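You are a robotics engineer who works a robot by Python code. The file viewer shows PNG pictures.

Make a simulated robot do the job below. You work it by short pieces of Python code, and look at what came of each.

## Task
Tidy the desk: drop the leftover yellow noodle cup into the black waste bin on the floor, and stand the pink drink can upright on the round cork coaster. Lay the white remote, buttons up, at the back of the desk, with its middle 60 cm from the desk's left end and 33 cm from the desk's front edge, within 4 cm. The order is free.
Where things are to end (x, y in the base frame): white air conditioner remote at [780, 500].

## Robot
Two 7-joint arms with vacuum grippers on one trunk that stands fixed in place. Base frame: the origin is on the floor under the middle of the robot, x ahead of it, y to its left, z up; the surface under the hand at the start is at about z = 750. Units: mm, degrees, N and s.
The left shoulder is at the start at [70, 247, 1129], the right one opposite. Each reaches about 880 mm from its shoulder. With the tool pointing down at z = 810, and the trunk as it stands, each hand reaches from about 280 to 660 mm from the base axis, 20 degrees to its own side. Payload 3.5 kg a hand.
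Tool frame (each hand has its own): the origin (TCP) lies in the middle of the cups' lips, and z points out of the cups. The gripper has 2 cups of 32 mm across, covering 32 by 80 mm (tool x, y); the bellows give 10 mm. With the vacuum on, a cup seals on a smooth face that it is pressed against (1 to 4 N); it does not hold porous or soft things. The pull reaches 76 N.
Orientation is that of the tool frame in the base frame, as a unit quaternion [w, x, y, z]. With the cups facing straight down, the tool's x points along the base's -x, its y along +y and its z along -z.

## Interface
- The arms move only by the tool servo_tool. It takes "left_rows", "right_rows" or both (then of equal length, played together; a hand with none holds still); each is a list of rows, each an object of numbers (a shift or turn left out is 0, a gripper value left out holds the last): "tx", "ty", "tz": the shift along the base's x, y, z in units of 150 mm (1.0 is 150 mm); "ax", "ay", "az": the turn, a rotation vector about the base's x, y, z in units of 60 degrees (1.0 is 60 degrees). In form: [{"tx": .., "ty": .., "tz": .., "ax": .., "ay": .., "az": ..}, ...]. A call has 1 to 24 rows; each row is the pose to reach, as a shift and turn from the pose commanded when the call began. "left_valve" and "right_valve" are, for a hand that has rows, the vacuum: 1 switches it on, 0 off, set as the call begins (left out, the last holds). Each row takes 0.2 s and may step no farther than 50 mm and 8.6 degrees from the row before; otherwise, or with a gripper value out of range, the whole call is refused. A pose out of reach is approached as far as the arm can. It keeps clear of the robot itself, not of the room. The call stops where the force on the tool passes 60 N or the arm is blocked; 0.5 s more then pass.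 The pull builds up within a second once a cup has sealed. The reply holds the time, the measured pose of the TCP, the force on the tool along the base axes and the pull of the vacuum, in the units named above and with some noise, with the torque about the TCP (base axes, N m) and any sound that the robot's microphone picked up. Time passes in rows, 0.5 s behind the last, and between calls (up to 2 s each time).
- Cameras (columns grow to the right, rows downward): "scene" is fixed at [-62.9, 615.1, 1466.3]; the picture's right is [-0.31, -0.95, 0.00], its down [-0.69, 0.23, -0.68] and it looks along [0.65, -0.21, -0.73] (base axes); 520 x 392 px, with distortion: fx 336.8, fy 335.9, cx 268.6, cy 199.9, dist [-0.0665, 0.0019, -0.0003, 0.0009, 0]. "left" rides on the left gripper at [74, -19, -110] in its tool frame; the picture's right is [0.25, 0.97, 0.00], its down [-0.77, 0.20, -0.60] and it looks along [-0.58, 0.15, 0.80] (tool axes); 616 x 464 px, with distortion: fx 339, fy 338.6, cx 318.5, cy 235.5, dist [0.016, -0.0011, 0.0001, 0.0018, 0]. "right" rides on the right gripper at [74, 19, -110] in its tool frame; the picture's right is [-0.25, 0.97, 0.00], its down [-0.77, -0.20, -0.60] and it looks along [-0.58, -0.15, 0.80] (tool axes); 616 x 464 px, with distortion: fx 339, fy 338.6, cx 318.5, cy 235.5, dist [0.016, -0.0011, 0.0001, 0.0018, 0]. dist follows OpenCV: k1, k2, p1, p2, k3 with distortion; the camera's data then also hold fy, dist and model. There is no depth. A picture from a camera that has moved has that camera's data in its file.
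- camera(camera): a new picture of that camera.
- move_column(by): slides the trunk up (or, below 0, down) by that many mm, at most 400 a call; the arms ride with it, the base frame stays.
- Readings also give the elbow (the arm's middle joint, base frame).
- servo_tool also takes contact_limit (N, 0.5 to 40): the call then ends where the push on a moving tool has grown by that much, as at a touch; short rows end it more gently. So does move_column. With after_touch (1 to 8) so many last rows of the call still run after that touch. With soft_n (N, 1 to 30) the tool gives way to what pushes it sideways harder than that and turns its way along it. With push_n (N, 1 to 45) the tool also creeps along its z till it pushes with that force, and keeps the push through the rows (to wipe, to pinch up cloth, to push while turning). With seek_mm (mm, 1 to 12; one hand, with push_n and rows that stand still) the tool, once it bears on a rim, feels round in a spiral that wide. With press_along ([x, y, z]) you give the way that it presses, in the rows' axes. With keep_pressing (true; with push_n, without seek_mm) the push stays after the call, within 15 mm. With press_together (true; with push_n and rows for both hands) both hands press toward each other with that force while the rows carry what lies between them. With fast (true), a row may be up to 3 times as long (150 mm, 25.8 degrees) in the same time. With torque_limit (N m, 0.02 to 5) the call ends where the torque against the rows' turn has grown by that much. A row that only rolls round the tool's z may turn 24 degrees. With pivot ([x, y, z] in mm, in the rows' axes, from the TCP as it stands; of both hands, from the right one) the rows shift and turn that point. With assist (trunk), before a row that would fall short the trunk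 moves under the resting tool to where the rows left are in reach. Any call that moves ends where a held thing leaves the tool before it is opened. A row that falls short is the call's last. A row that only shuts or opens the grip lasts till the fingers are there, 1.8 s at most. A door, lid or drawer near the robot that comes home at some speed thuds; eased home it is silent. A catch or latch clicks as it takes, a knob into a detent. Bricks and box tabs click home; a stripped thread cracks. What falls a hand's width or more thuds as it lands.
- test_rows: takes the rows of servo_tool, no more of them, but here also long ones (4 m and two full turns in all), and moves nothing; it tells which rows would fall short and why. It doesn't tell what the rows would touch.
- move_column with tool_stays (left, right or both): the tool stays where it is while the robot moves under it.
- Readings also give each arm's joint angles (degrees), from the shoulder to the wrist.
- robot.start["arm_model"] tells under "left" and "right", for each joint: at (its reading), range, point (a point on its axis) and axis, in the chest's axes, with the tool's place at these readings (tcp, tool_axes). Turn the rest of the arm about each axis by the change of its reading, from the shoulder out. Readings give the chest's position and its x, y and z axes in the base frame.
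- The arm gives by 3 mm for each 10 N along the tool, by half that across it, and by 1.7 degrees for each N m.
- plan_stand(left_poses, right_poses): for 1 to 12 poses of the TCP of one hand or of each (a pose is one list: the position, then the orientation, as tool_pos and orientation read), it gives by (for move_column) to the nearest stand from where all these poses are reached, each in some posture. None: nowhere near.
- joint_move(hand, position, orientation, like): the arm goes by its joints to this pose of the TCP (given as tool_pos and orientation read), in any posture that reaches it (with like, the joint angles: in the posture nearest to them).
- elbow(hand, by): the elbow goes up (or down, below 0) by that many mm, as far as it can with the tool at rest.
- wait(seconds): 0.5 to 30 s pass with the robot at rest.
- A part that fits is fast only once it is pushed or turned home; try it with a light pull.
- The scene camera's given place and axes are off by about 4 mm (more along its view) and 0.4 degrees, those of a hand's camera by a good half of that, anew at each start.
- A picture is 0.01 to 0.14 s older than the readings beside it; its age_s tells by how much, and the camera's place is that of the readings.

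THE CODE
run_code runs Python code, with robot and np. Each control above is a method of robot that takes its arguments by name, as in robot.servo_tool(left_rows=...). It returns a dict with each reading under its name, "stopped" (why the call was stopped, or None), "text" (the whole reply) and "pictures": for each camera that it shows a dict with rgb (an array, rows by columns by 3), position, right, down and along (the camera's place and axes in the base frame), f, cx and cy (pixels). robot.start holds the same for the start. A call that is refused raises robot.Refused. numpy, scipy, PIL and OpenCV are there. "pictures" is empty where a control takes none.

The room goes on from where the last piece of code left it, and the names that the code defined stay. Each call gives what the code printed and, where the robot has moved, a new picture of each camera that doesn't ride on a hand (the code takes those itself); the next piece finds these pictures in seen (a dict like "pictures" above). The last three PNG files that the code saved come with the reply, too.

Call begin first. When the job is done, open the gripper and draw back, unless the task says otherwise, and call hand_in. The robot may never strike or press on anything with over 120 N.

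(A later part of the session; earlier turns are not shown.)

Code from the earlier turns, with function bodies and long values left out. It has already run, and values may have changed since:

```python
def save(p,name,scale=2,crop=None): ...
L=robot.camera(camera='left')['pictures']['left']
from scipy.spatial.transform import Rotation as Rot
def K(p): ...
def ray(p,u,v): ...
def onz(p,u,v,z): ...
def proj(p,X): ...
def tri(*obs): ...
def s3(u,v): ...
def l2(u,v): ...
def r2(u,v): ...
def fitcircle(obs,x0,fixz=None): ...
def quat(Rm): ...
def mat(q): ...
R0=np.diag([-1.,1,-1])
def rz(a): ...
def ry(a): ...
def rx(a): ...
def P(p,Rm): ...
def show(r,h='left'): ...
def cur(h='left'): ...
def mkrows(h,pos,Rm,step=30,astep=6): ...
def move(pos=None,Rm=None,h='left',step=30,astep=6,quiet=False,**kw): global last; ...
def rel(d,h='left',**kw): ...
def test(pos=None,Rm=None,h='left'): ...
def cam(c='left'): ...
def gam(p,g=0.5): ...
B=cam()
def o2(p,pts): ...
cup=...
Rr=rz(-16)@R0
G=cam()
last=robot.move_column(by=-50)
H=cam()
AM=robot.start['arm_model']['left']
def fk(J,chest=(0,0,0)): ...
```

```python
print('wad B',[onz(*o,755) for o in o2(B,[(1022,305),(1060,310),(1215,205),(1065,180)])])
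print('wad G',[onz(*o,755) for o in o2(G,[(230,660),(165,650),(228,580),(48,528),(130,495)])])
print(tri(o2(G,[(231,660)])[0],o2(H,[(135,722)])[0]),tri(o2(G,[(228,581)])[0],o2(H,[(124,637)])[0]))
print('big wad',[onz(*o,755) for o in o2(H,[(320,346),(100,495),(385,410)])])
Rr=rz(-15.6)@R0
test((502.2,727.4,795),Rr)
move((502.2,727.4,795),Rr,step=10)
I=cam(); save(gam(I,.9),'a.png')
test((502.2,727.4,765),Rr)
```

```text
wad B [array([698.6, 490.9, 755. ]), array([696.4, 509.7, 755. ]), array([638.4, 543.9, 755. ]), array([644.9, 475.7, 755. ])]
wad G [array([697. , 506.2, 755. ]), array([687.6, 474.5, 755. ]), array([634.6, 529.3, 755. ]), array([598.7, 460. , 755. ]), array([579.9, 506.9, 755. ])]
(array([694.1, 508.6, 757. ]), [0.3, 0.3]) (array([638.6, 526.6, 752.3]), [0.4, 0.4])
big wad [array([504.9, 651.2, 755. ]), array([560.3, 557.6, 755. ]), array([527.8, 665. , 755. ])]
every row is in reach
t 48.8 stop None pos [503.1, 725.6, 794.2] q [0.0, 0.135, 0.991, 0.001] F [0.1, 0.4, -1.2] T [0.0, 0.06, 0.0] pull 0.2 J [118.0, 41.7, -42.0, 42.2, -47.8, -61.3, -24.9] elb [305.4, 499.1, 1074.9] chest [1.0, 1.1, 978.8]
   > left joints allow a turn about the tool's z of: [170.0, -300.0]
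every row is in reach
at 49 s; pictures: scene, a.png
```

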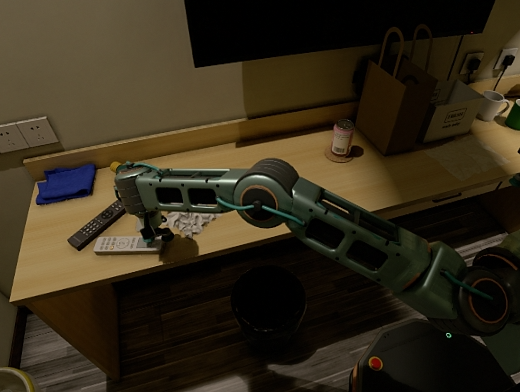

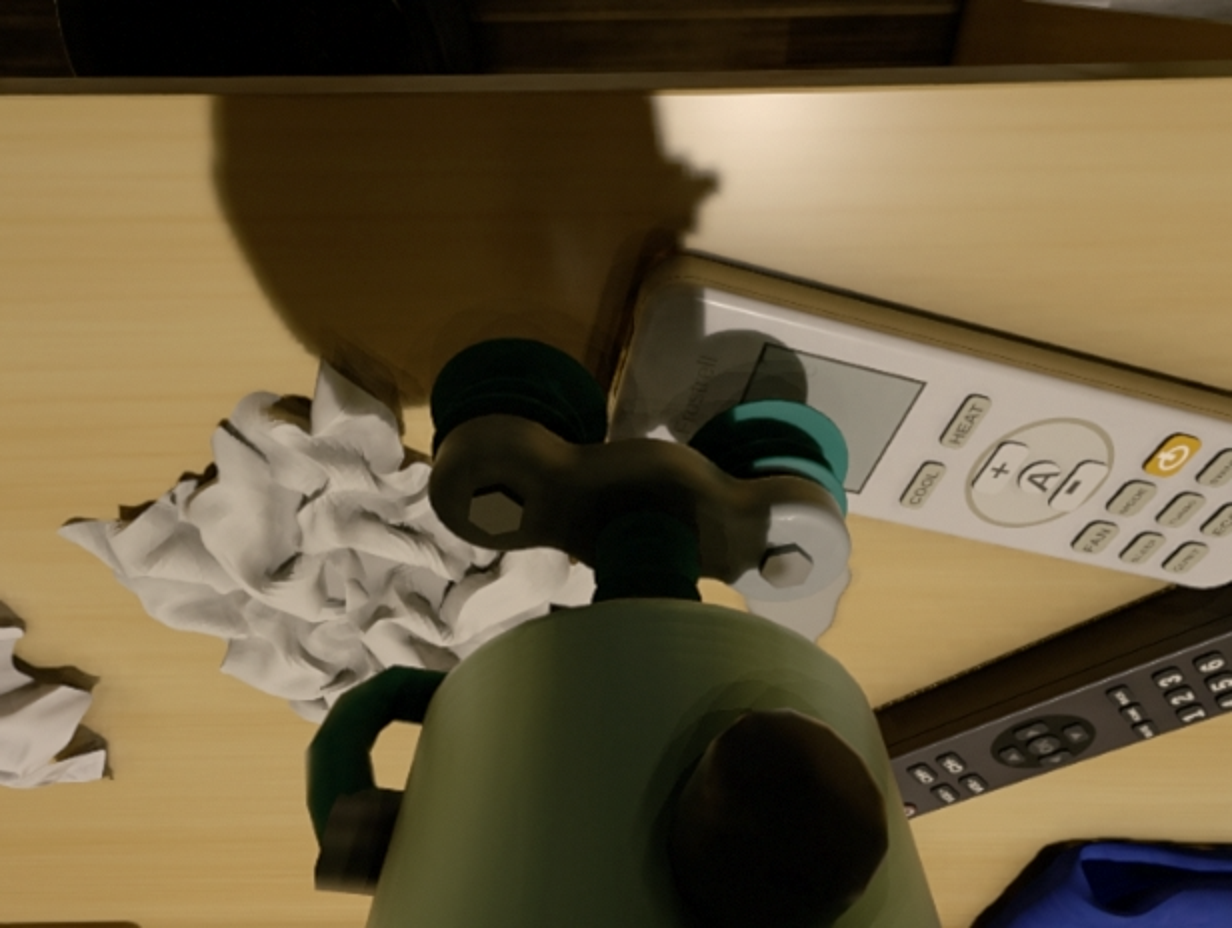

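```python
print([onz(*o,770) for o in o2(I,[(765,343),(925,382),(859,493)])])
move((502.2,727.4,782),Rr,step=3)
move((502.2,727.4,762),Rr,step=1,contact_limit=3,left_valve=1)
last=robot.wait(seconds=1);show(last)
I2=cam(); save(gam(I2,.9),'a.png')
```

```text
[array([496. , 755.5, 770. ]), array([506.3, 792.3, 770. ]), array([538.2, 783.4, 770. ])]
t 50.2 stop None pos [502.2, 727.0, 782.8] q [0.0, 0.135, 0.991, 0.001] F [0.9, -0.7, 0.3] T [0.02, 0.01, -0.02] pull 0.0 J [116.4, 42.1, -41.3, 41.9, -47.4, -60.2, -25.3] elb [302.4, 503.2, 1069.5] chest [0.9, 1.2, 978.8]
   > left joints allow a turn about the tool's z of: [170.0, -290.0]
t 53.8 stop stopped in row 16 (left hand): the force on the tool changed by as much as was asked; the commanded pose now lies on the row's line, as far along as the tool got pos [504.6, 728.5, 771.4] q [0.003, 0.134, 0.991, 0.015] F [0.2, -0.7, -0.1] T [0.69, -0.22, -0.02] pull 37.6 J [115.0, 41.0, -43.1, 43.2, -47.2, -56.4, -25.6] elb [306.1, 493.8, 1067.0] chest [1.0, 0.9, 978.7]
   > left joints allow a turn about the tool's z of: [170.0, -290.0]
   > stopped in row 16 (left hand): the force on the tool changed by as much as was asked; the commanded pose now lies on the row's line, as far along as the tool got
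t 54.8 stop None pos [504.1, 728.4, 771.5] q [0.001, 0.135, 0.991, 0.008] F [-0.7, -0.3, -0.4] T [0.71, -0.18, -0.02] pull 37.7 J [114.8, 41.9, -41.7, 42.0, -47.1, -58.1, -25.6] elb [309.6, 502.5, 1065.9] chest [1.0, 1.0, 978.8]
at 55 s; pictures: scene, a.png
```

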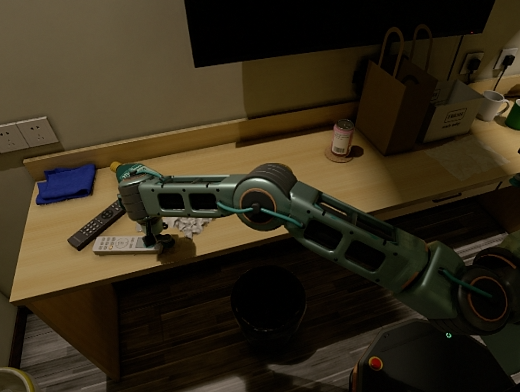

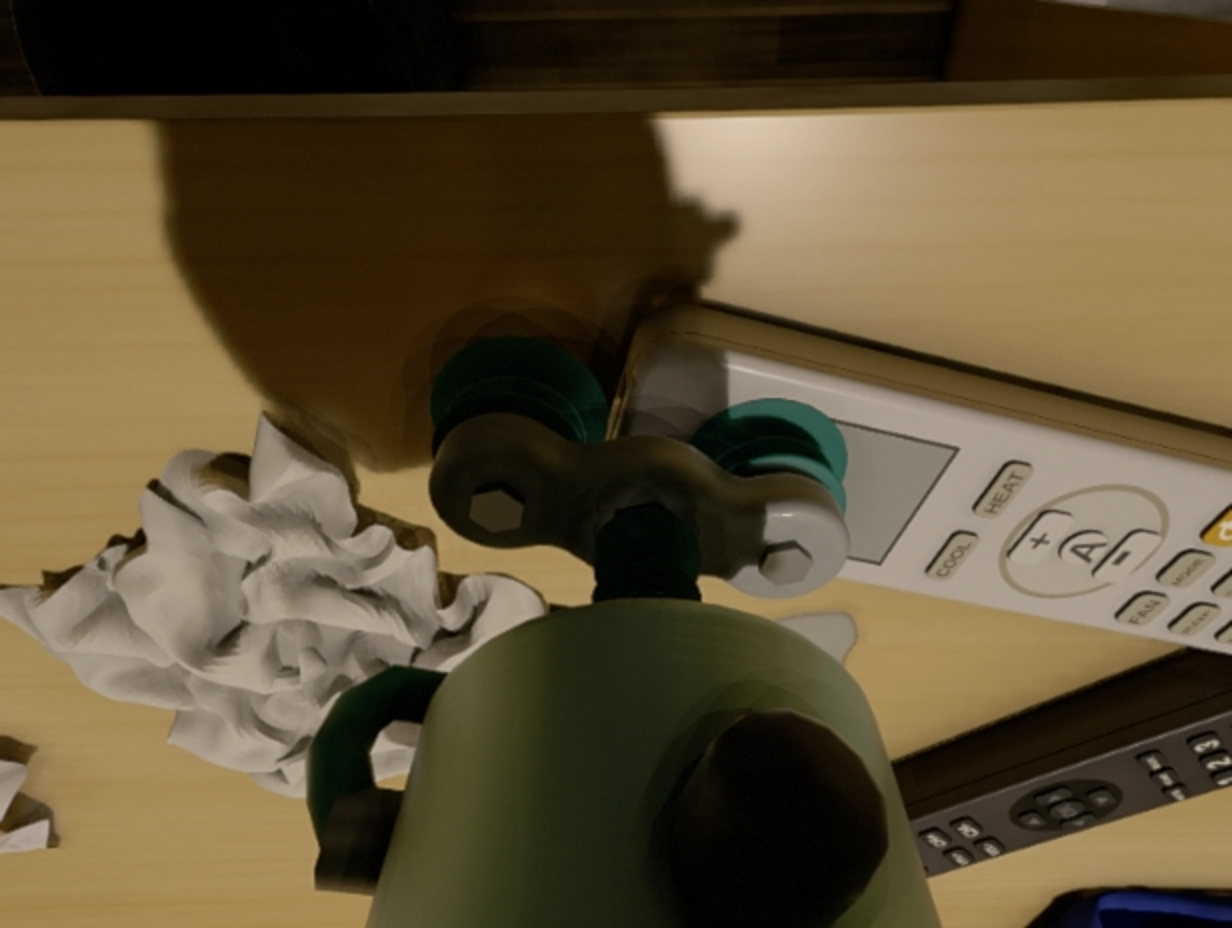

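```python
pick_p,pick_R=cur()
rel((0,0,12),step=3)
rel((0,0,40),step=8)
I3=cam(); save(gam(I3,.9),'a.png')
S2=cam('scene'); save(gam(S2,.7),'s.png',6,(60,160,220,280))
```

```text
t 57.3 stop None pos [502.5, 728.9, 781.5] q [0.003, 0.136, 0.991, 0.0] F [-1.1, 0.3, -0.3] T [0.72, -0.22, -0.01] pull 38.5 J [116.6, 42.3, -41.2, 41.9, -47.5, -60.2, -25.5] elb [303.8, 503.5, 1069.5] chest [1.0, 0.8, 978.8]
   > left joints allow a turn about the tool's z of: [170.0, -300.0]
t 58.7 stop None pos [503.3, 727.8, 823.2] q [0.003, 0.135, 0.991, -0.001] F [0.9, 0.4, -1.2] T [0.69, -0.22, 0.0] pull 38.3 J [121.2, 42.3, -41.4, 41.0, -47.6, -65.4, -25.1] elb [296.4, 503.2, 1089.3] chest [0.9, 0.8, 978.8]
   > left joints allow a turn about the tool's z of: [170.0, -300.0]
at 59 s; pictures: scene, a.png, s.png
```

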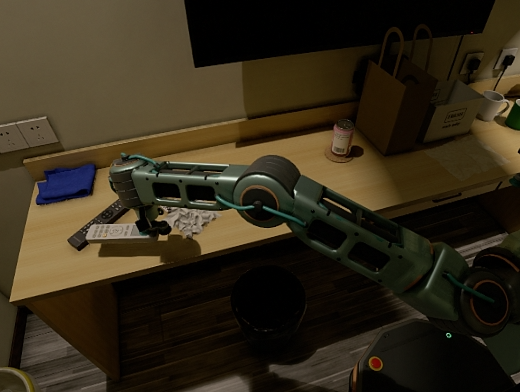

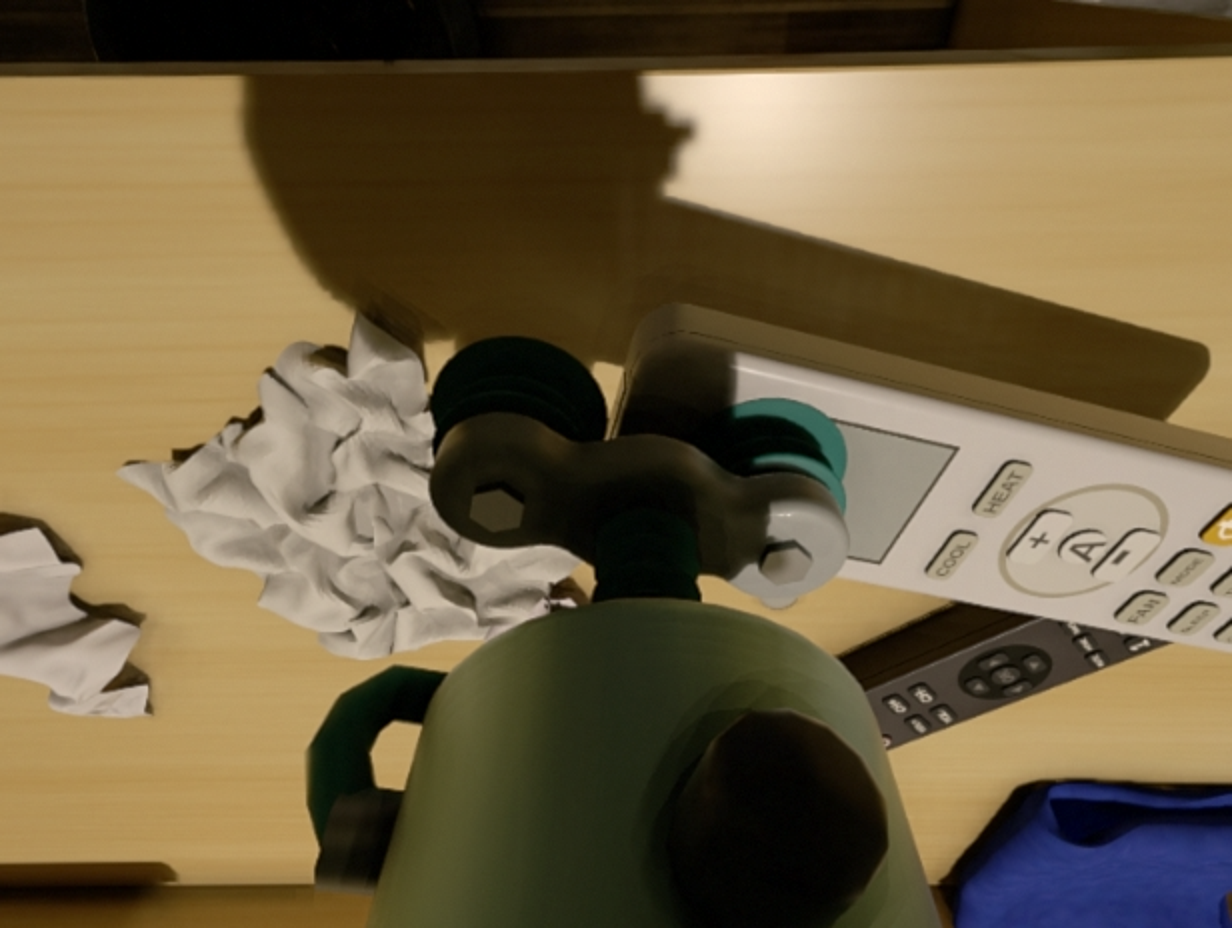

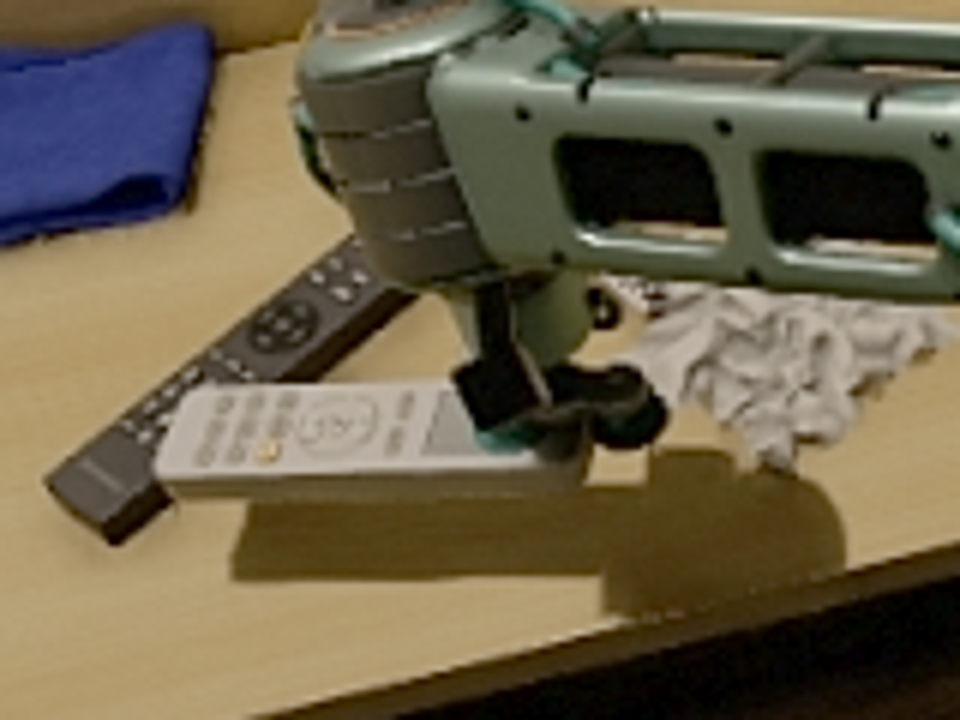

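```python
print(pick_R.T@(np.array([525.8,810.7,771])-pick_p))
test((510,690,885),None)
move((510,690,885),None,step=15)
Rg=rz(-50)@R0
test((655,490,885),Rg)
move((655,490,885),Rg,step=12,astep=3)
J_=cam(); save(gam(J_,.9),'a.png')
hd=np.array([np.cos(np.radians(40)),np.sin(np.radians(40)),0])
for mx,my in [(780,500),(775,498),(770,497),(765,495),(760,493)]:
    p=np.array([mx,my,772.])-83*hd
    print(mx,my,p,np.hypot(p[0]-71,p[1]-247.4));test(p,Rg)
```

```text
[ 1.1 85.1  1.9]
every row is in reach
t 60.2 stop None pos [508.8, 689.6, 884.8] q [0.003, 0.136, 0.991, -0.001] F [0.4, 0.6, -0.1] T [0.71, -0.15, 0.03] pull 37.7 J [130.2, 34.8, -47.1, 49.7, -50.4, -66.1, -21.7] elb [298.8, 469.3, 1140.0] chest [1.1, 1.2, 978.8]
   > left joints allow a turn about the tool's z of: [180.0, -310.0]
every row is in reach
t 64.9 stop None pos [656.2, 489.4, 885.0] q [0.0, 0.423, 0.906, 0.001] F [1.0, 0.3, -0.8] T [0.47, -0.53, 0.0] pull 37.5 J [120.4, 19.1, -29.2, 42.1, -53.4, -70.0, -29.2] elb [372.5, 376.4, 1126.8] chest [1.1, 0.9, 978.8]
   > left joints allow a turn about the tool's z of: [170.0, -310.0]
780 500 [716.4 446.6 772. ] 675.4737688298657
every row is in reach
775 498 [711.4 444.6 772. ] 670.1064353902502
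every row is in reach
770 497 [706.4 443.6 772. ] 665.0337994285886
every row is in reach
765 495 [701.4 441.6 772. ] 659.6664132397744
every row is in reach
760 493 [696.4 439.6 772. ] 654.2993192192955
every row is in reach
at 65 s; pictures: scene, a.png
```

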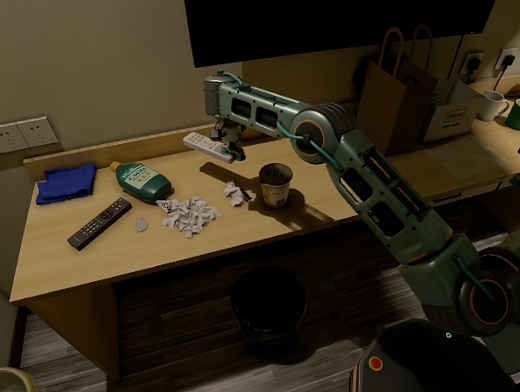

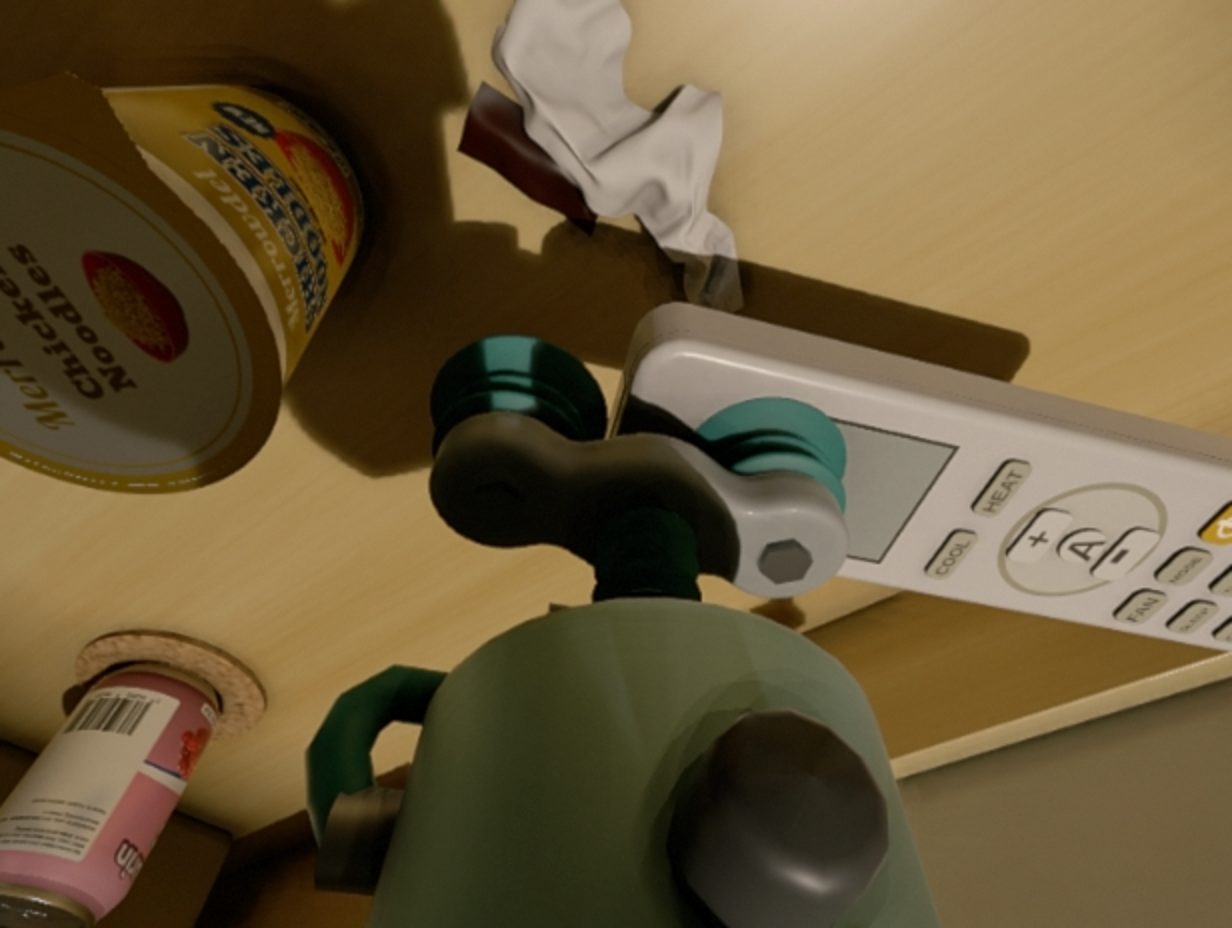

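```python
move((695,441,835),Rg,step=10)
move((708,444,792),Rg,step=6)
J_=cam(); save(gam(J_,.9),'a.png')
p,Rm=cur();print('middle',p+Rm@np.array([0,83,0]),'tool z',Rm[:,2]*100)
S2=cam('scene'); save(gam(S2,.7),'s.png',6,(160,110,320,230))
```

```text
t 67.3 stop None pos [695.3, 440.9, 834.9] q [-0.003, 0.422, 0.906, -0.003] F [-0.4, -0.7, -1.1] T [0.49, -0.56, 0.0] pull 38.2 J [112.6, 16.4, -21.0, 36.6, -44.3, -71.0, -30.5] elb [395.4, 359.2, 1085.5] chest [1.1, 0.9, 978.6]
   > left joints allow a turn about the tool's z of: [160.0, -290.0]
t 69.9 stop None pos [708.0, 445.2, 791.7] q [-0.002, 0.423, 0.906, 0.002] F [0.8, 0.8, -1.3] T [0.46, -0.55, 0.04] pull 38.0 J [106.1, 17.5, -17.3, 30.7, -38.7, -71.2, -34.5] elb [403.9, 363.8, 1042.2] chest [-0.5, -0.7, 976.2]
   > left joints allow a turn about the tool's z of: [150.0, -280.0]
middle [771.6 498.5 791.9] tool z [  -0.2    0.5 -100. ]
at 70 s; pictures: scene, a.png, s.png
```

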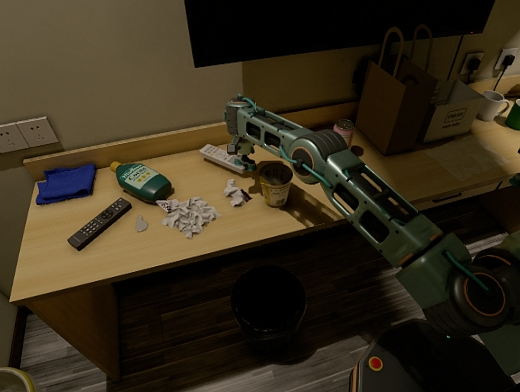

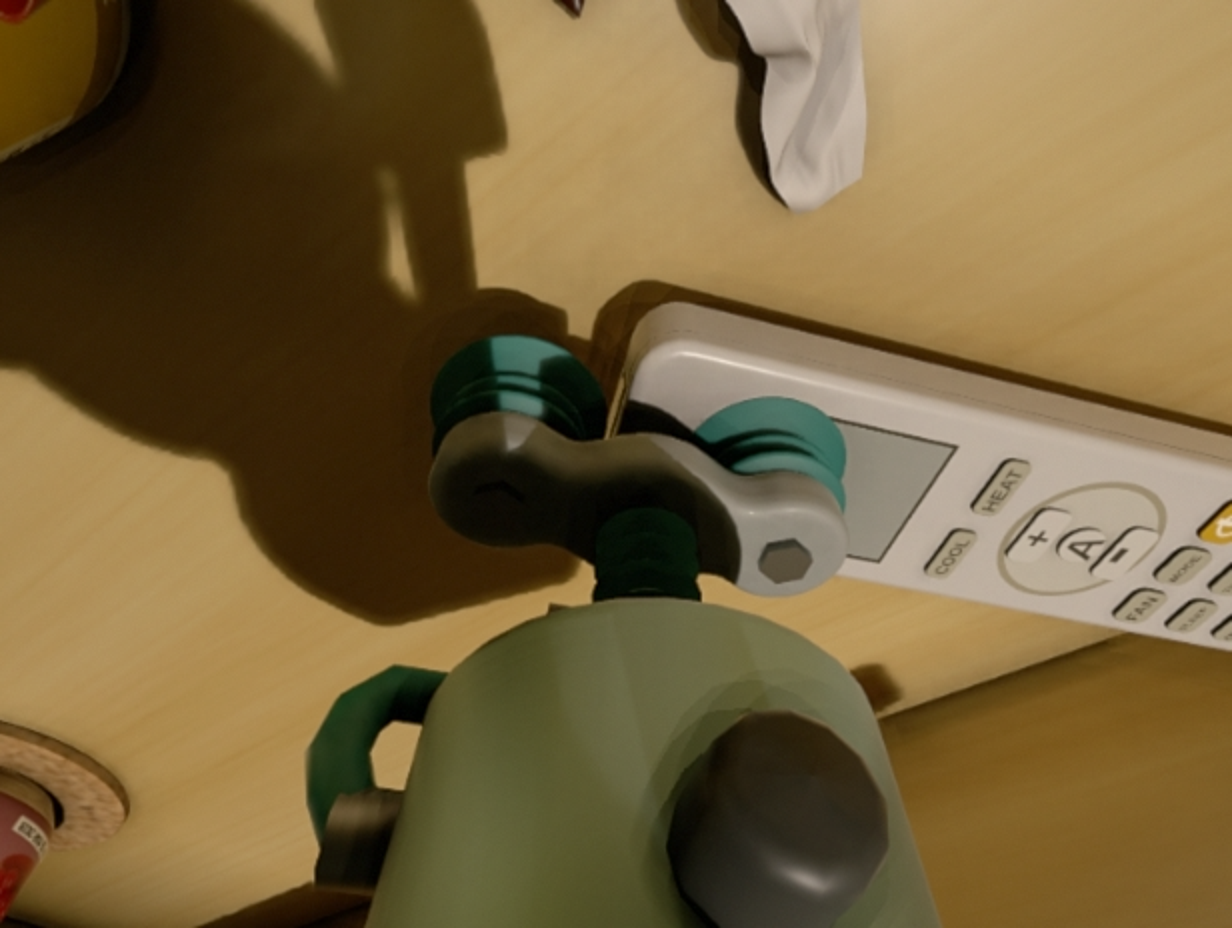

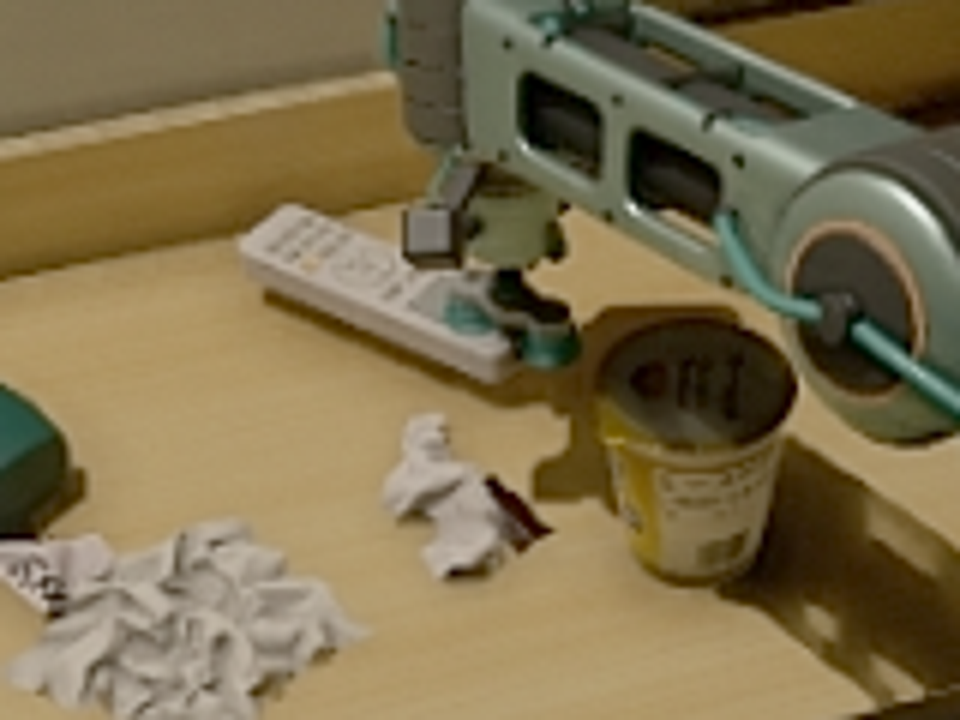

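```python
move((713,446,781),Rg,step=3)
move((713,446,765),None,step=1,contact_limit=3)
last=robot.wait(seconds=1);show(last)
p,Rm=cur();print('middle',p+Rm@np.array([0,83,0]),'tool z',Rm[:,2]*100)
J_=cam(); save(gam(J_,.9),'a.png')
```

```text
t 71.0 stop None pos [712.2, 445.6, 779.9] q [0.003, 0.423, 0.906, 0.002] F [0.4, 0.6, -1.0] T [0.47, -0.56, 0.04] pull 38.1 J [104.2, 18.0, -16.0, 28.6, -37.3, -71.1, -35.5] elb [404.0, 366.8, 1029.8] chest [-0.2, -0.6, 976.2]
   > left joints allow a turn about the tool's z of: [140.0, -280.0]
t 74.2 stop stopped in row 13 (left hand): the force on the tool changed by as much as was asked; the commanded pose now lies on the row's line, as far along as the tool got pos [715.9, 447.1, 772.2] q [0.002, 0.423, 0.906, 0.003] F [0.1, -0.3, -0.4] T [0.52, -0.57, 0.05] pull 38.3 J [101.8, 18.5, -14.0, 25.5, -35.0, -72.4, -37.1] elb [403.2, 368.7, 1017.7] chest [-0.7, -0.9, 976.1]
   > left joints allow a turn about the tool's z of: [140.0, -280.0]
   > stopped in row 13 (left hand): the force on the tool changed by as much as was asked; the commanded pose now lies on the row's line, as far along as the tool got
t 75.2 stop None pos [716.1, 447.2, 772.2] q [0.003, 0.423, 0.906, 0.003] F [0.8, 0.2, -1.1] T [0.53, -0.58, -0.01] pull 38.0 J [101.9, 18.5, -14.0, 25.5, -35.0, -72.4, -37.1] elb [403.2, 368.7, 1017.7] chest [-0.5, -0.7, 976.2]
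middle [779.7 500.5 772.9] tool z [   0.8    0.3 -100. ]
at 75 s; pictures: scene, a.png
```

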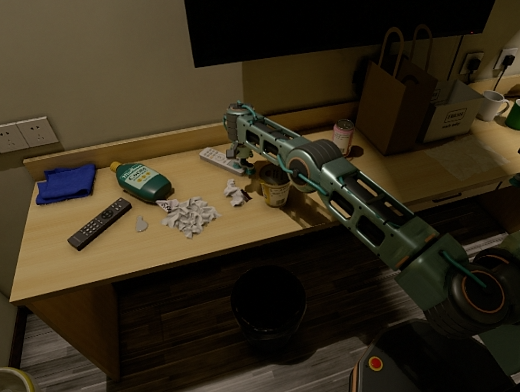

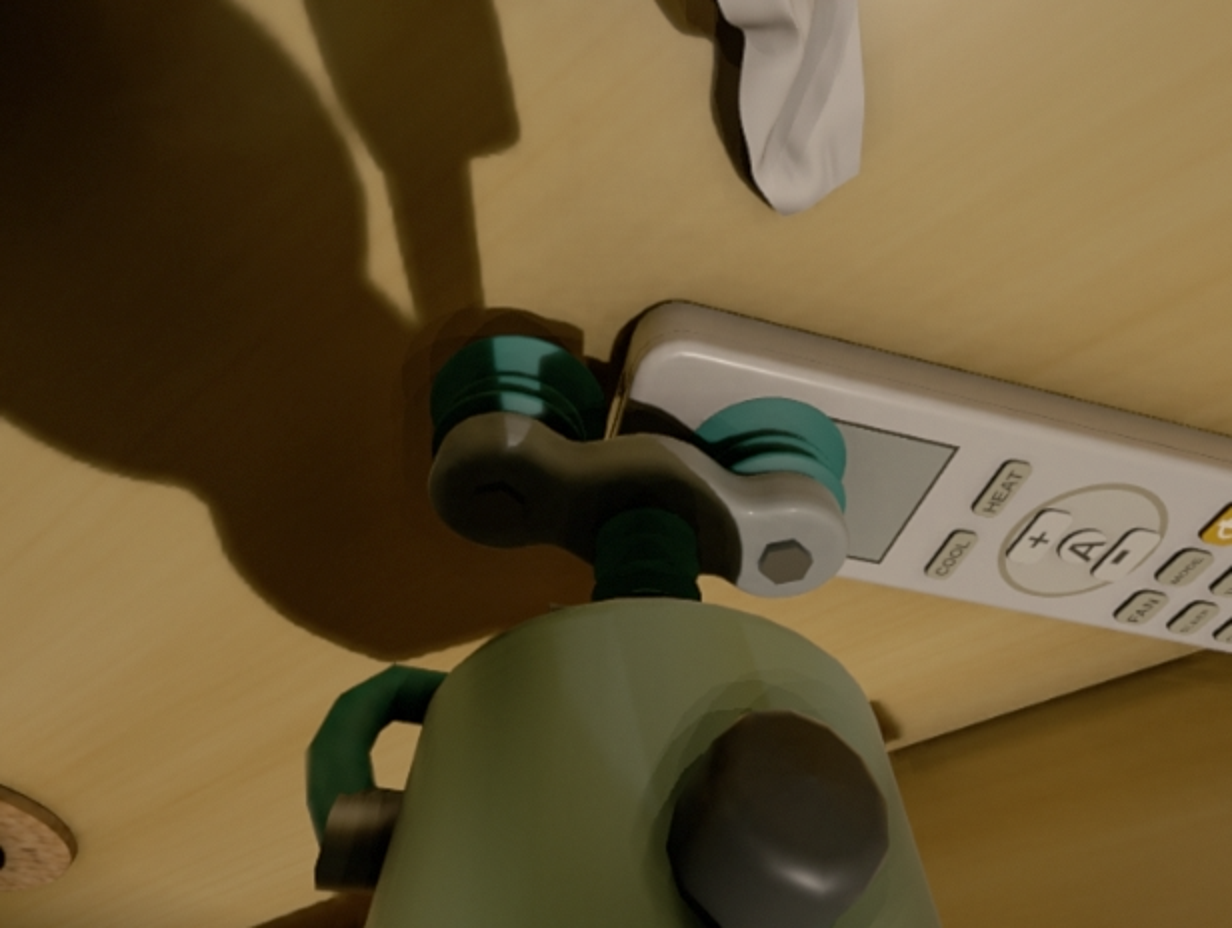

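```python
last=robot.servo_tool(left_rows=[{'tz':-0.5/150}]*5,left_valve=0);show(last)
rel((-2,-1,14),step=3)
move((690,460,880),Rg,step=12)
K_=cam(); save(gam(K_,.9),'a.png')
```

```text
t 77.3 stop None pos [716.0, 448.1, 771.3] q [0.002, 0.423, 0.906, 0.001] F [-0.4, -0.1, 0.3] T [0.02, 0.0, -0.01] pull 0.0 J [102.1, 18.4, -14.4, 26.0, -35.6, -72.0, -36.6] elb [404.0, 363.9, 1014.7] chest [-0.4, -0.5, 976.2]
   > left joints allow a turn about the tool's z of: [140.0, -270.0]
t 78.8 stop None pos [713.8, 446.0, 784.4] q [0.002, 0.422, 0.906, 0.003] F [0.0, 0.3, 0.1] T [0.02, 0.01, -0.01] pull 0.0 J [104.2, 18.1, -15.4, 27.8, -36.8, -72.0, -35.7] elb [403.7, 366.9, 1024.8] chest [-0.3, -0.5, 976.2]
   > left joints allow a turn about the tool's z of: [140.0, -280.0]
t 81.1 stop None pos [690.5, 461.7, 880.4] q [0.0, 0.422, 0.906, -0.002] F [0.2, 0.0, 1.0] T [0.02, 0.01, -0.01] pull 0.1 J [116.2, 19.1, -17.6, 34.2, -40.8, -77.9, -34.5] elb [382.3, 374.6, 1096.3] chest [-0.5, -0.6, 976.2]
   > left joints allow a turn about the tool's z of: [150.0, -290.0]
at 81 s; pictures: scene, a.png
```

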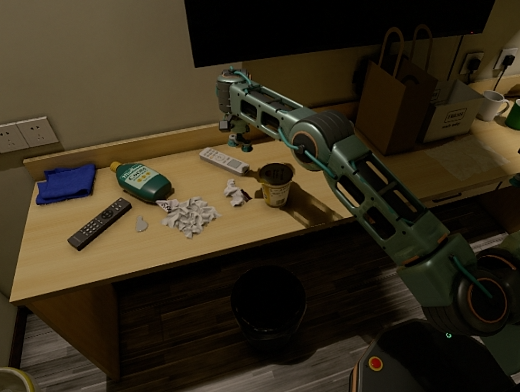

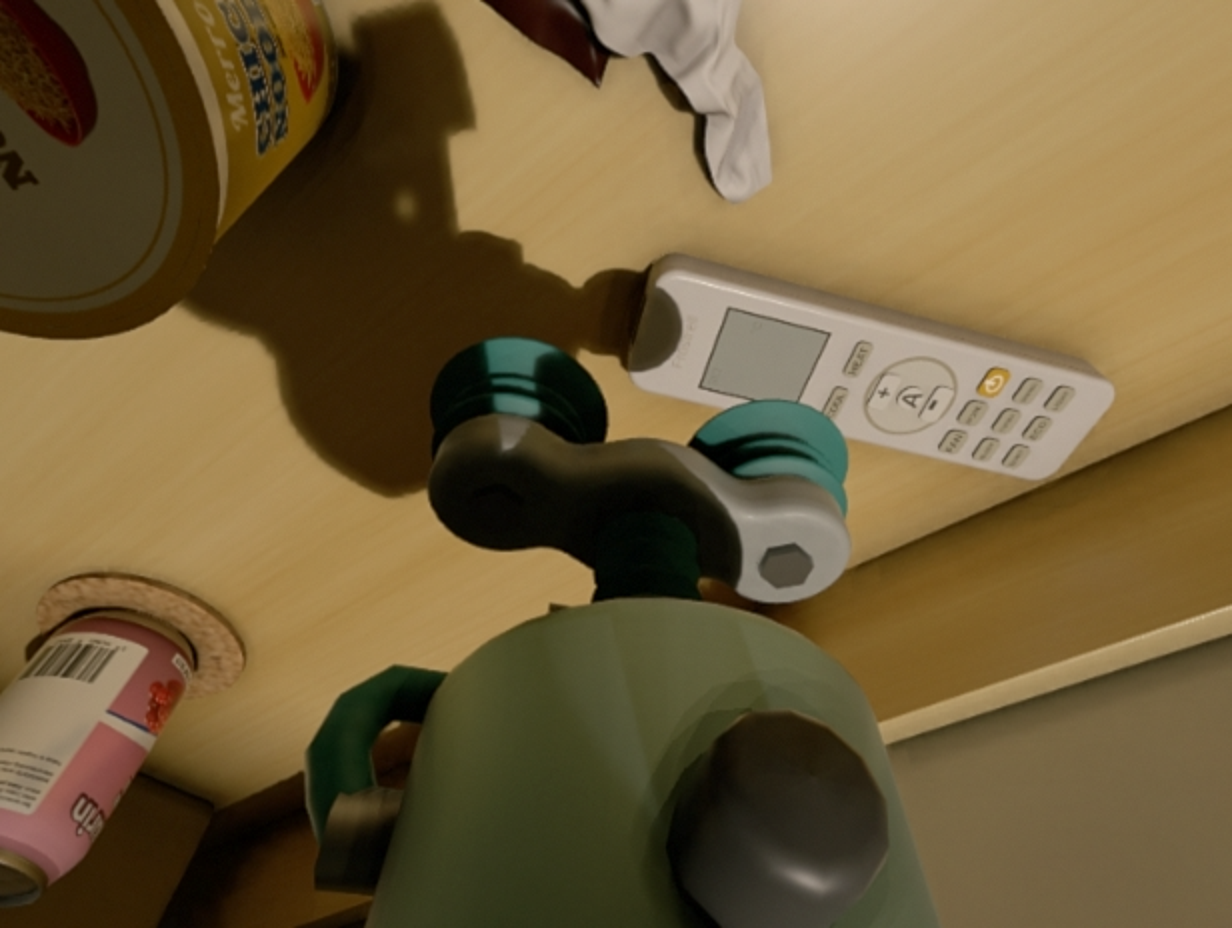

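```python
c=np.array([onz(*o,771) for o in o2(K_,[(665,268),(1122,382),(1043,485),(624,383)])]);print(c,c.mean(0))
last=robot.move_column(by=100);show(last)
test((330,435,930),R0)
move((500,445,960),R0)
move((330,435,900),R0)
M1=cam(); save(gam(M1,.5),'a.png')
```

```text
[[699.7 465.6 771. ]
 [831.3 576.9 771. ]
 [863.9 540.2 771. ]
 [726.9 429.2 771. ]] [780.5 503.  771. ]
t 82.8 stop None pos [689.9, 460.2, 978.5] q [0.0, 0.422, 0.906, -0.002] F [-0.2, 0.2, 0.0] T [-0.01, 0.02, 0.0] pull 0.0 J [116.0, 19.2, -17.7, 34.0, -41.5, -77.9, -33.9] elb [384.6, 370.1, 1197.4] chest [0.3, 0.8, 1077.1]
every row is in reach
t 85.5 stop None pos [499.8, 445.3, 961.0] q [-0.001, 0.003, 1.0, -0.001] F [1.4, -0.3, -0.1] T [0.0, -0.01, 0.01] pull 0.0 J [140.0, -1.9, -44.6, 101.1, -39.0, -41.8, -8.2] elb [318.0, 257.0, 1335.6] chest [0.1, -0.3, 1076.8]
   > left joints allow a turn about the tool's z of: [180.0, -210.0]
t 87.3 stop None pos [331.3, 433.8, 900.7] q [0.003, -0.002, 1.0, 0.0] F [0.4, -0.3, -0.3] T [0.0, 0.03, -0.02] pull 0.0 J [141.7, -5.5, -55.6, 135.3, -36.3, -19.9, -33.1] elb [307.6, 238.1, 1346.8] chest [-0.1, -0.2, 1076.3]
   > left joints allow a turn about the tool's z of: [140.0, -200.0]
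at 87 s; pictures: scene, a.png
```

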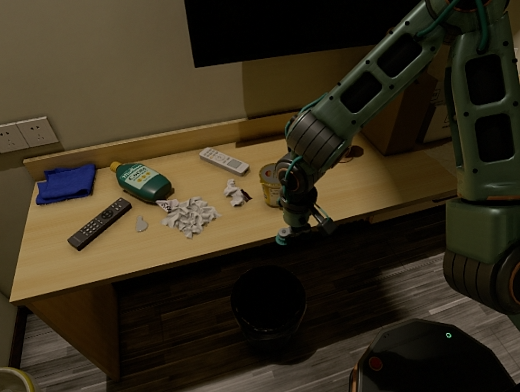

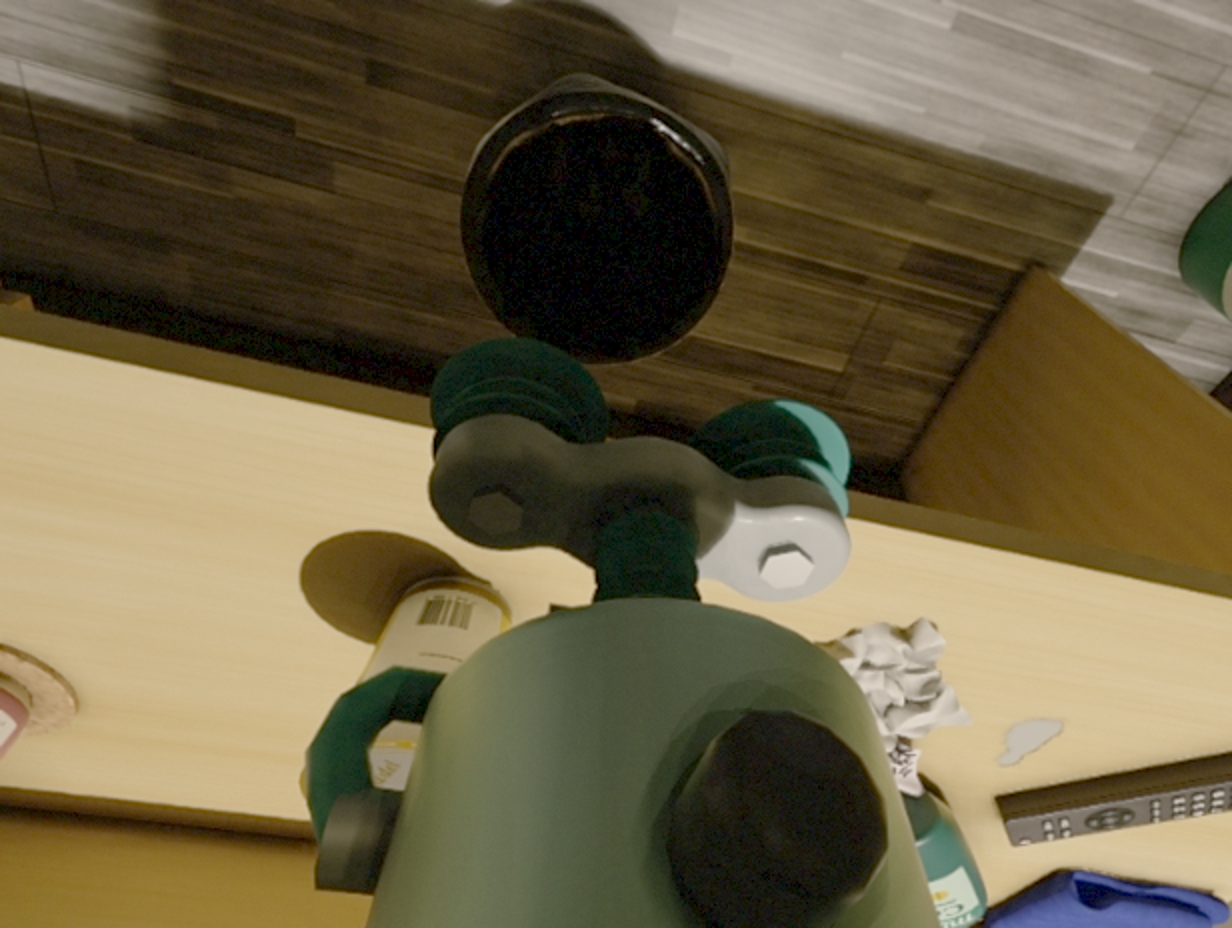

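```python
binM=o2(M1,[(461,220),(475,285),(520,338),(610,364),(690,335),(725,280),(733,225)])
binS=[s3(*a) for a in [(693,890),(715,835),(790,797),(870,820),(917,900)]]
binL=o2(L,[(429,120),(665,160),(635,230),(442,185)])
print(fitcircle(binM+binS+binL,[490,435,300,130]))
hi=o2(M1,[(570,115),(660,125),(700,160)])+[s3(795,993)]+o2(L,[(600,33)])
for z in (280,300,320): print(z,[onz(*o,z) for o in hi])
print('desk underside edge',[ (lambda o,d:o+d*(449-o[0])/d[0])(*ray(*o)) for o in o2(M1,[(200,347),(200,377),(1000,521),(1000,548)])])
print('side panel',onz(*o2(M1,[(1040,264)])[0],0))
for z in (600,450,400,300):
    print(z,robot.plan_stand(left_poses=[P((495,435,z),R0)])['text'])
Sg=cam('scene');save(gam(Sg,.4),'s.png',4,(180,230,420,392))
```

```text
(array([502. , 435.7, 299.8, 141.3]), np.float64(6.31163947945663))
280 [array([396.9, 383.2, 280. ]), array([383.1, 469.4, 280. ]), array([403.2, 516.9, 280. ]), array([387.4, 481.8, 280. ]), array([379.4, 469.6, 280. ])]
300 [array([393., 384., 300.]), array([379.6, 468. , 300. ]), array([399.2, 514.1, 300. ]), array([379.8, 484.1, 300. ]), array([377.7, 470.1, 300. ])]
320 [array([389.2, 384.9, 320. ]), array([376.1, 466.5, 320. ]), array([395.2, 511.3, 320. ]), array([372.2, 486.3, 320. ]), array([376. , 470.6, 320. ])]
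desk underside edge [array([449. , 257. , 726.7]), array([449. , 267.8, 749.5]), array([449. , 672.8, 726.6]), array([449. , 661.1, 751.2])]
side panel [ 469.9 1096.7    0. ]
600 by: 0.0
450 by: -200.0
400 by: -200.0
300 by: -300.0
at 87 s; pictures: scene, s.png
```

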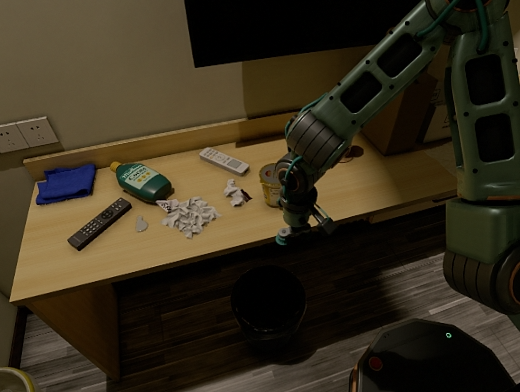

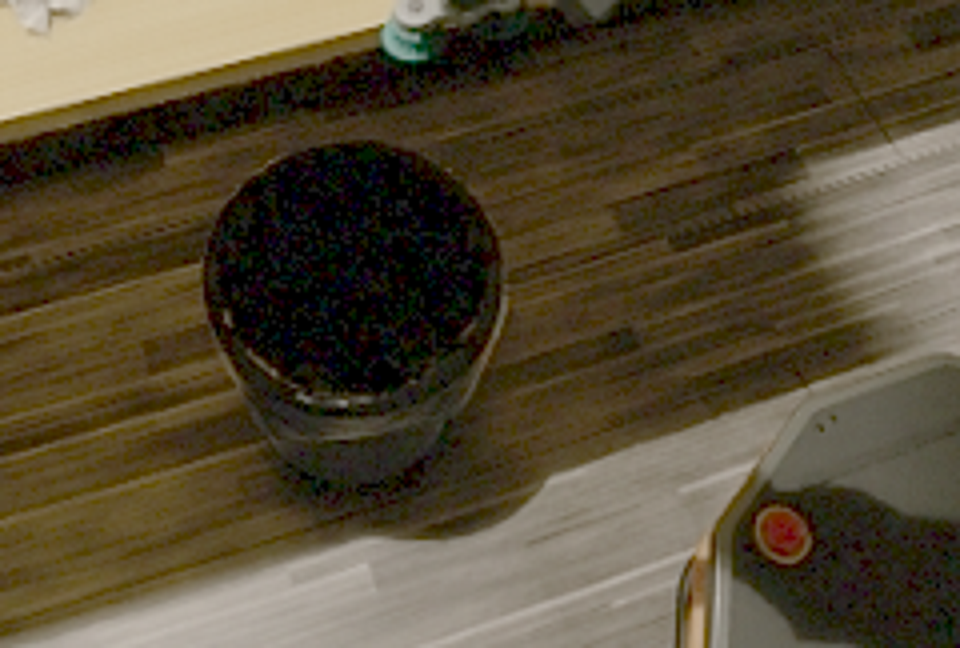

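```python
move((450,410,940),R0)
move((574,392,905),R0,step=20)
N1=cam(); save(gam(N1,.9),'a.png')
```

```text
t 88.7 stop None pos [448.1, 409.7, 941.6] q [-0.001, 0.0, 1.0, 0.002] F [-0.2, -0.4, 0.0] T [-0.02, -0.01, 0.02] pull 0.1 J [142.2, -8.4, -45.3, 115.6, -38.1, -33.8, -12.1] elb [307.0, 216.8, 1345.7] chest [0.2, -0.4, 1076.3]
   > left joints allow a turn about the tool's z of: [170.0, -190.0]
t 90.6 stop None pos [573.6, 392.9, 903.3] q [-0.001, 0.0, 1.0, 0.001] F [-0.3, -0.4, 0.0] T [-0.01, 0.01, -0.01] pull 0.0 J [130.5, -2.0, -34.2, 89.9, -35.8, -40.7, 2.5] elb [361.6, 252.0, 1289.4] chest [0.3, -0.4, 1076.3]
   > left joints allow a turn about the tool's z of: [190.0, -220.0]
at 91 s; pictures: scene, a.png
```

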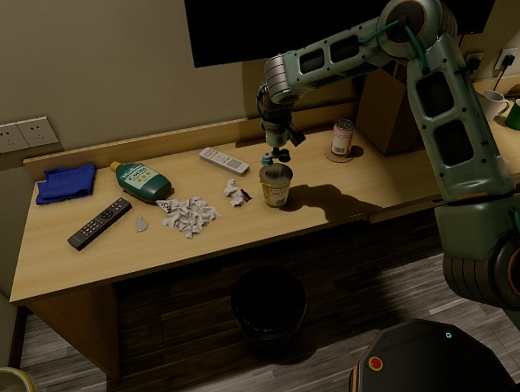

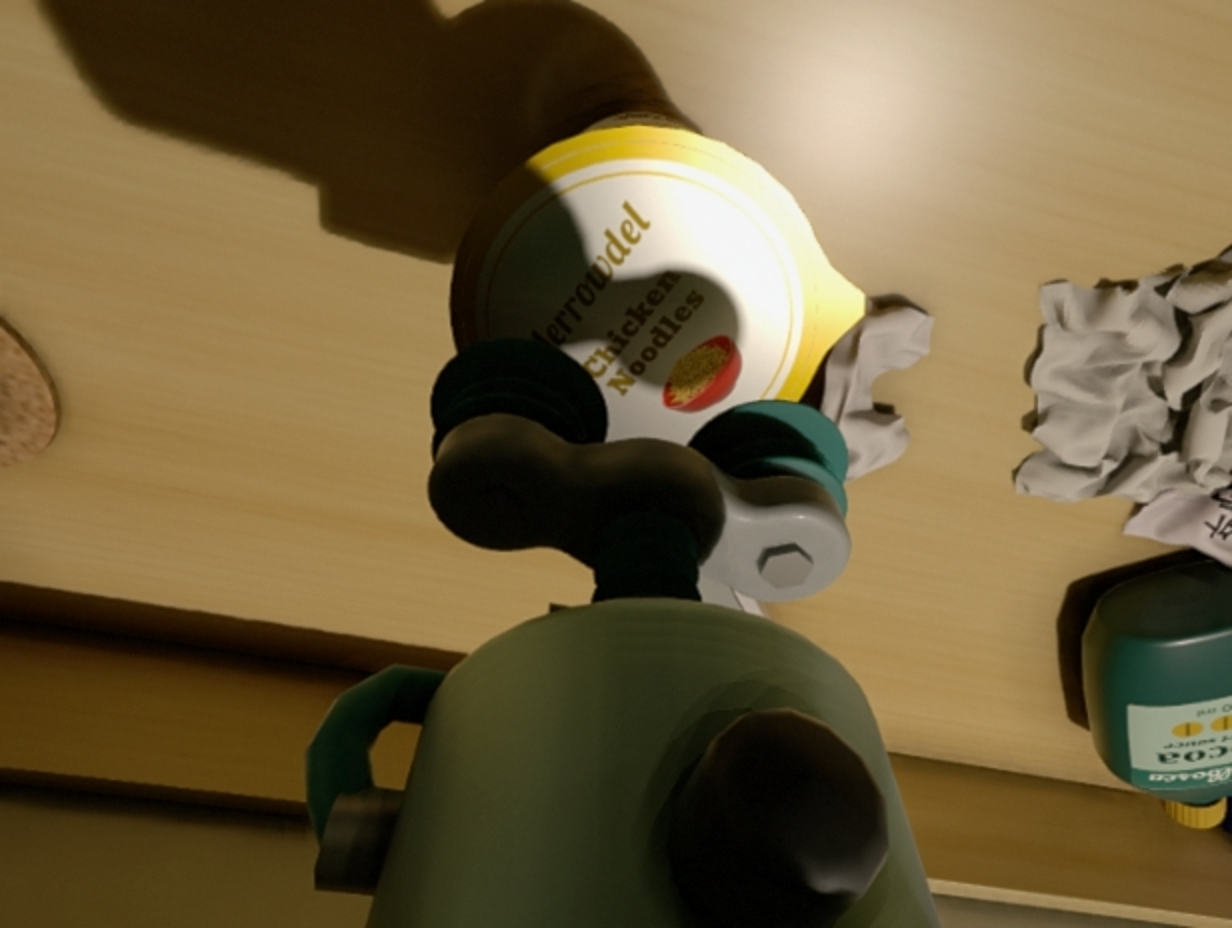

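```python
cupN=o2(N1,[(450,290),(475,215),(540,153),(630,125),(720,142),(790,195),(812,385)])
q,e=fitcircle(cup[:9]+cupN+cup[9:],[574,392,854,47]);print(q,e,fitcircle(cupN,q,854))
tx,ty=q[0]+1,q[1]-2.3
move((tx,ty,868),R0,step=8)
move((tx,ty,845),R0,step=1,contact_limit=3,left_valve=1)
last=robot.wait(seconds=1);show(last)
N2=cam(); save(gam(N2,.9),'a.png')
```

```text
[573.5 394.1 853.7  47.4] 1.9373330793295693 (array([575. , 394.4, 852.6,  48. ]), np.float64(0.32846839133620165))
t 92.0 stop None pos [574.5, 392.0, 868.6] q [0.0, 0.0, 1.0, 0.001] F [-1.1, 0.0, 0.1] T [0.0, -0.01, 0.02] pull 0.0 J [126.5, -2.1, -34.4, 89.7, -35.9, -36.7, 2.7] elb [371.7, 251.7, 1268.8] chest [-0.4, -0.5, 1075.9]
   > left joints allow a turn about the tool's z of: [190.0, -220.0]
t 94.7 stop stopped in row 11 (left hand): the force on the tool changed by as much as was asked; the commanded pose now lies on the row's line, as far along as the tool got pos [575.5, 392.5, 859.5] q [0.0, 0.0, 1.0, 0.001] F [-0.2, -0.2, 0.2] T [0.01, -0.03, 0.02] pull 75.5 J [125.5, -2.0, -34.1, 89.6, -35.5, -35.8, 2.6] elb [377.1, 251.0, 1265.1] chest [-0.4, -0.8, 1075.9]
   > left joints allow a turn about the tool's z of: [190.0, -220.0]
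   > stopped in row 11 (left hand): the force on the tool changed by as much as was asked; the commanded pose now lies on the row's line, as far along as the tool got
t 95.7 stop None pos [575.6, 392.5, 859.7] q [0.0, 0.0, 1.0, 0.001] F [1.1, -0.1, -0.5] T [0.03, 0.0, 0.02] pull 75.5 J [125.5, -2.0, -34.1, 89.6, -35.5, -35.8, 2.6] elb [377.1, 251.0, 1265.1] chest [-0.4, -0.8, 1075.9]
at 96 s; pictures: scene, a.png
```

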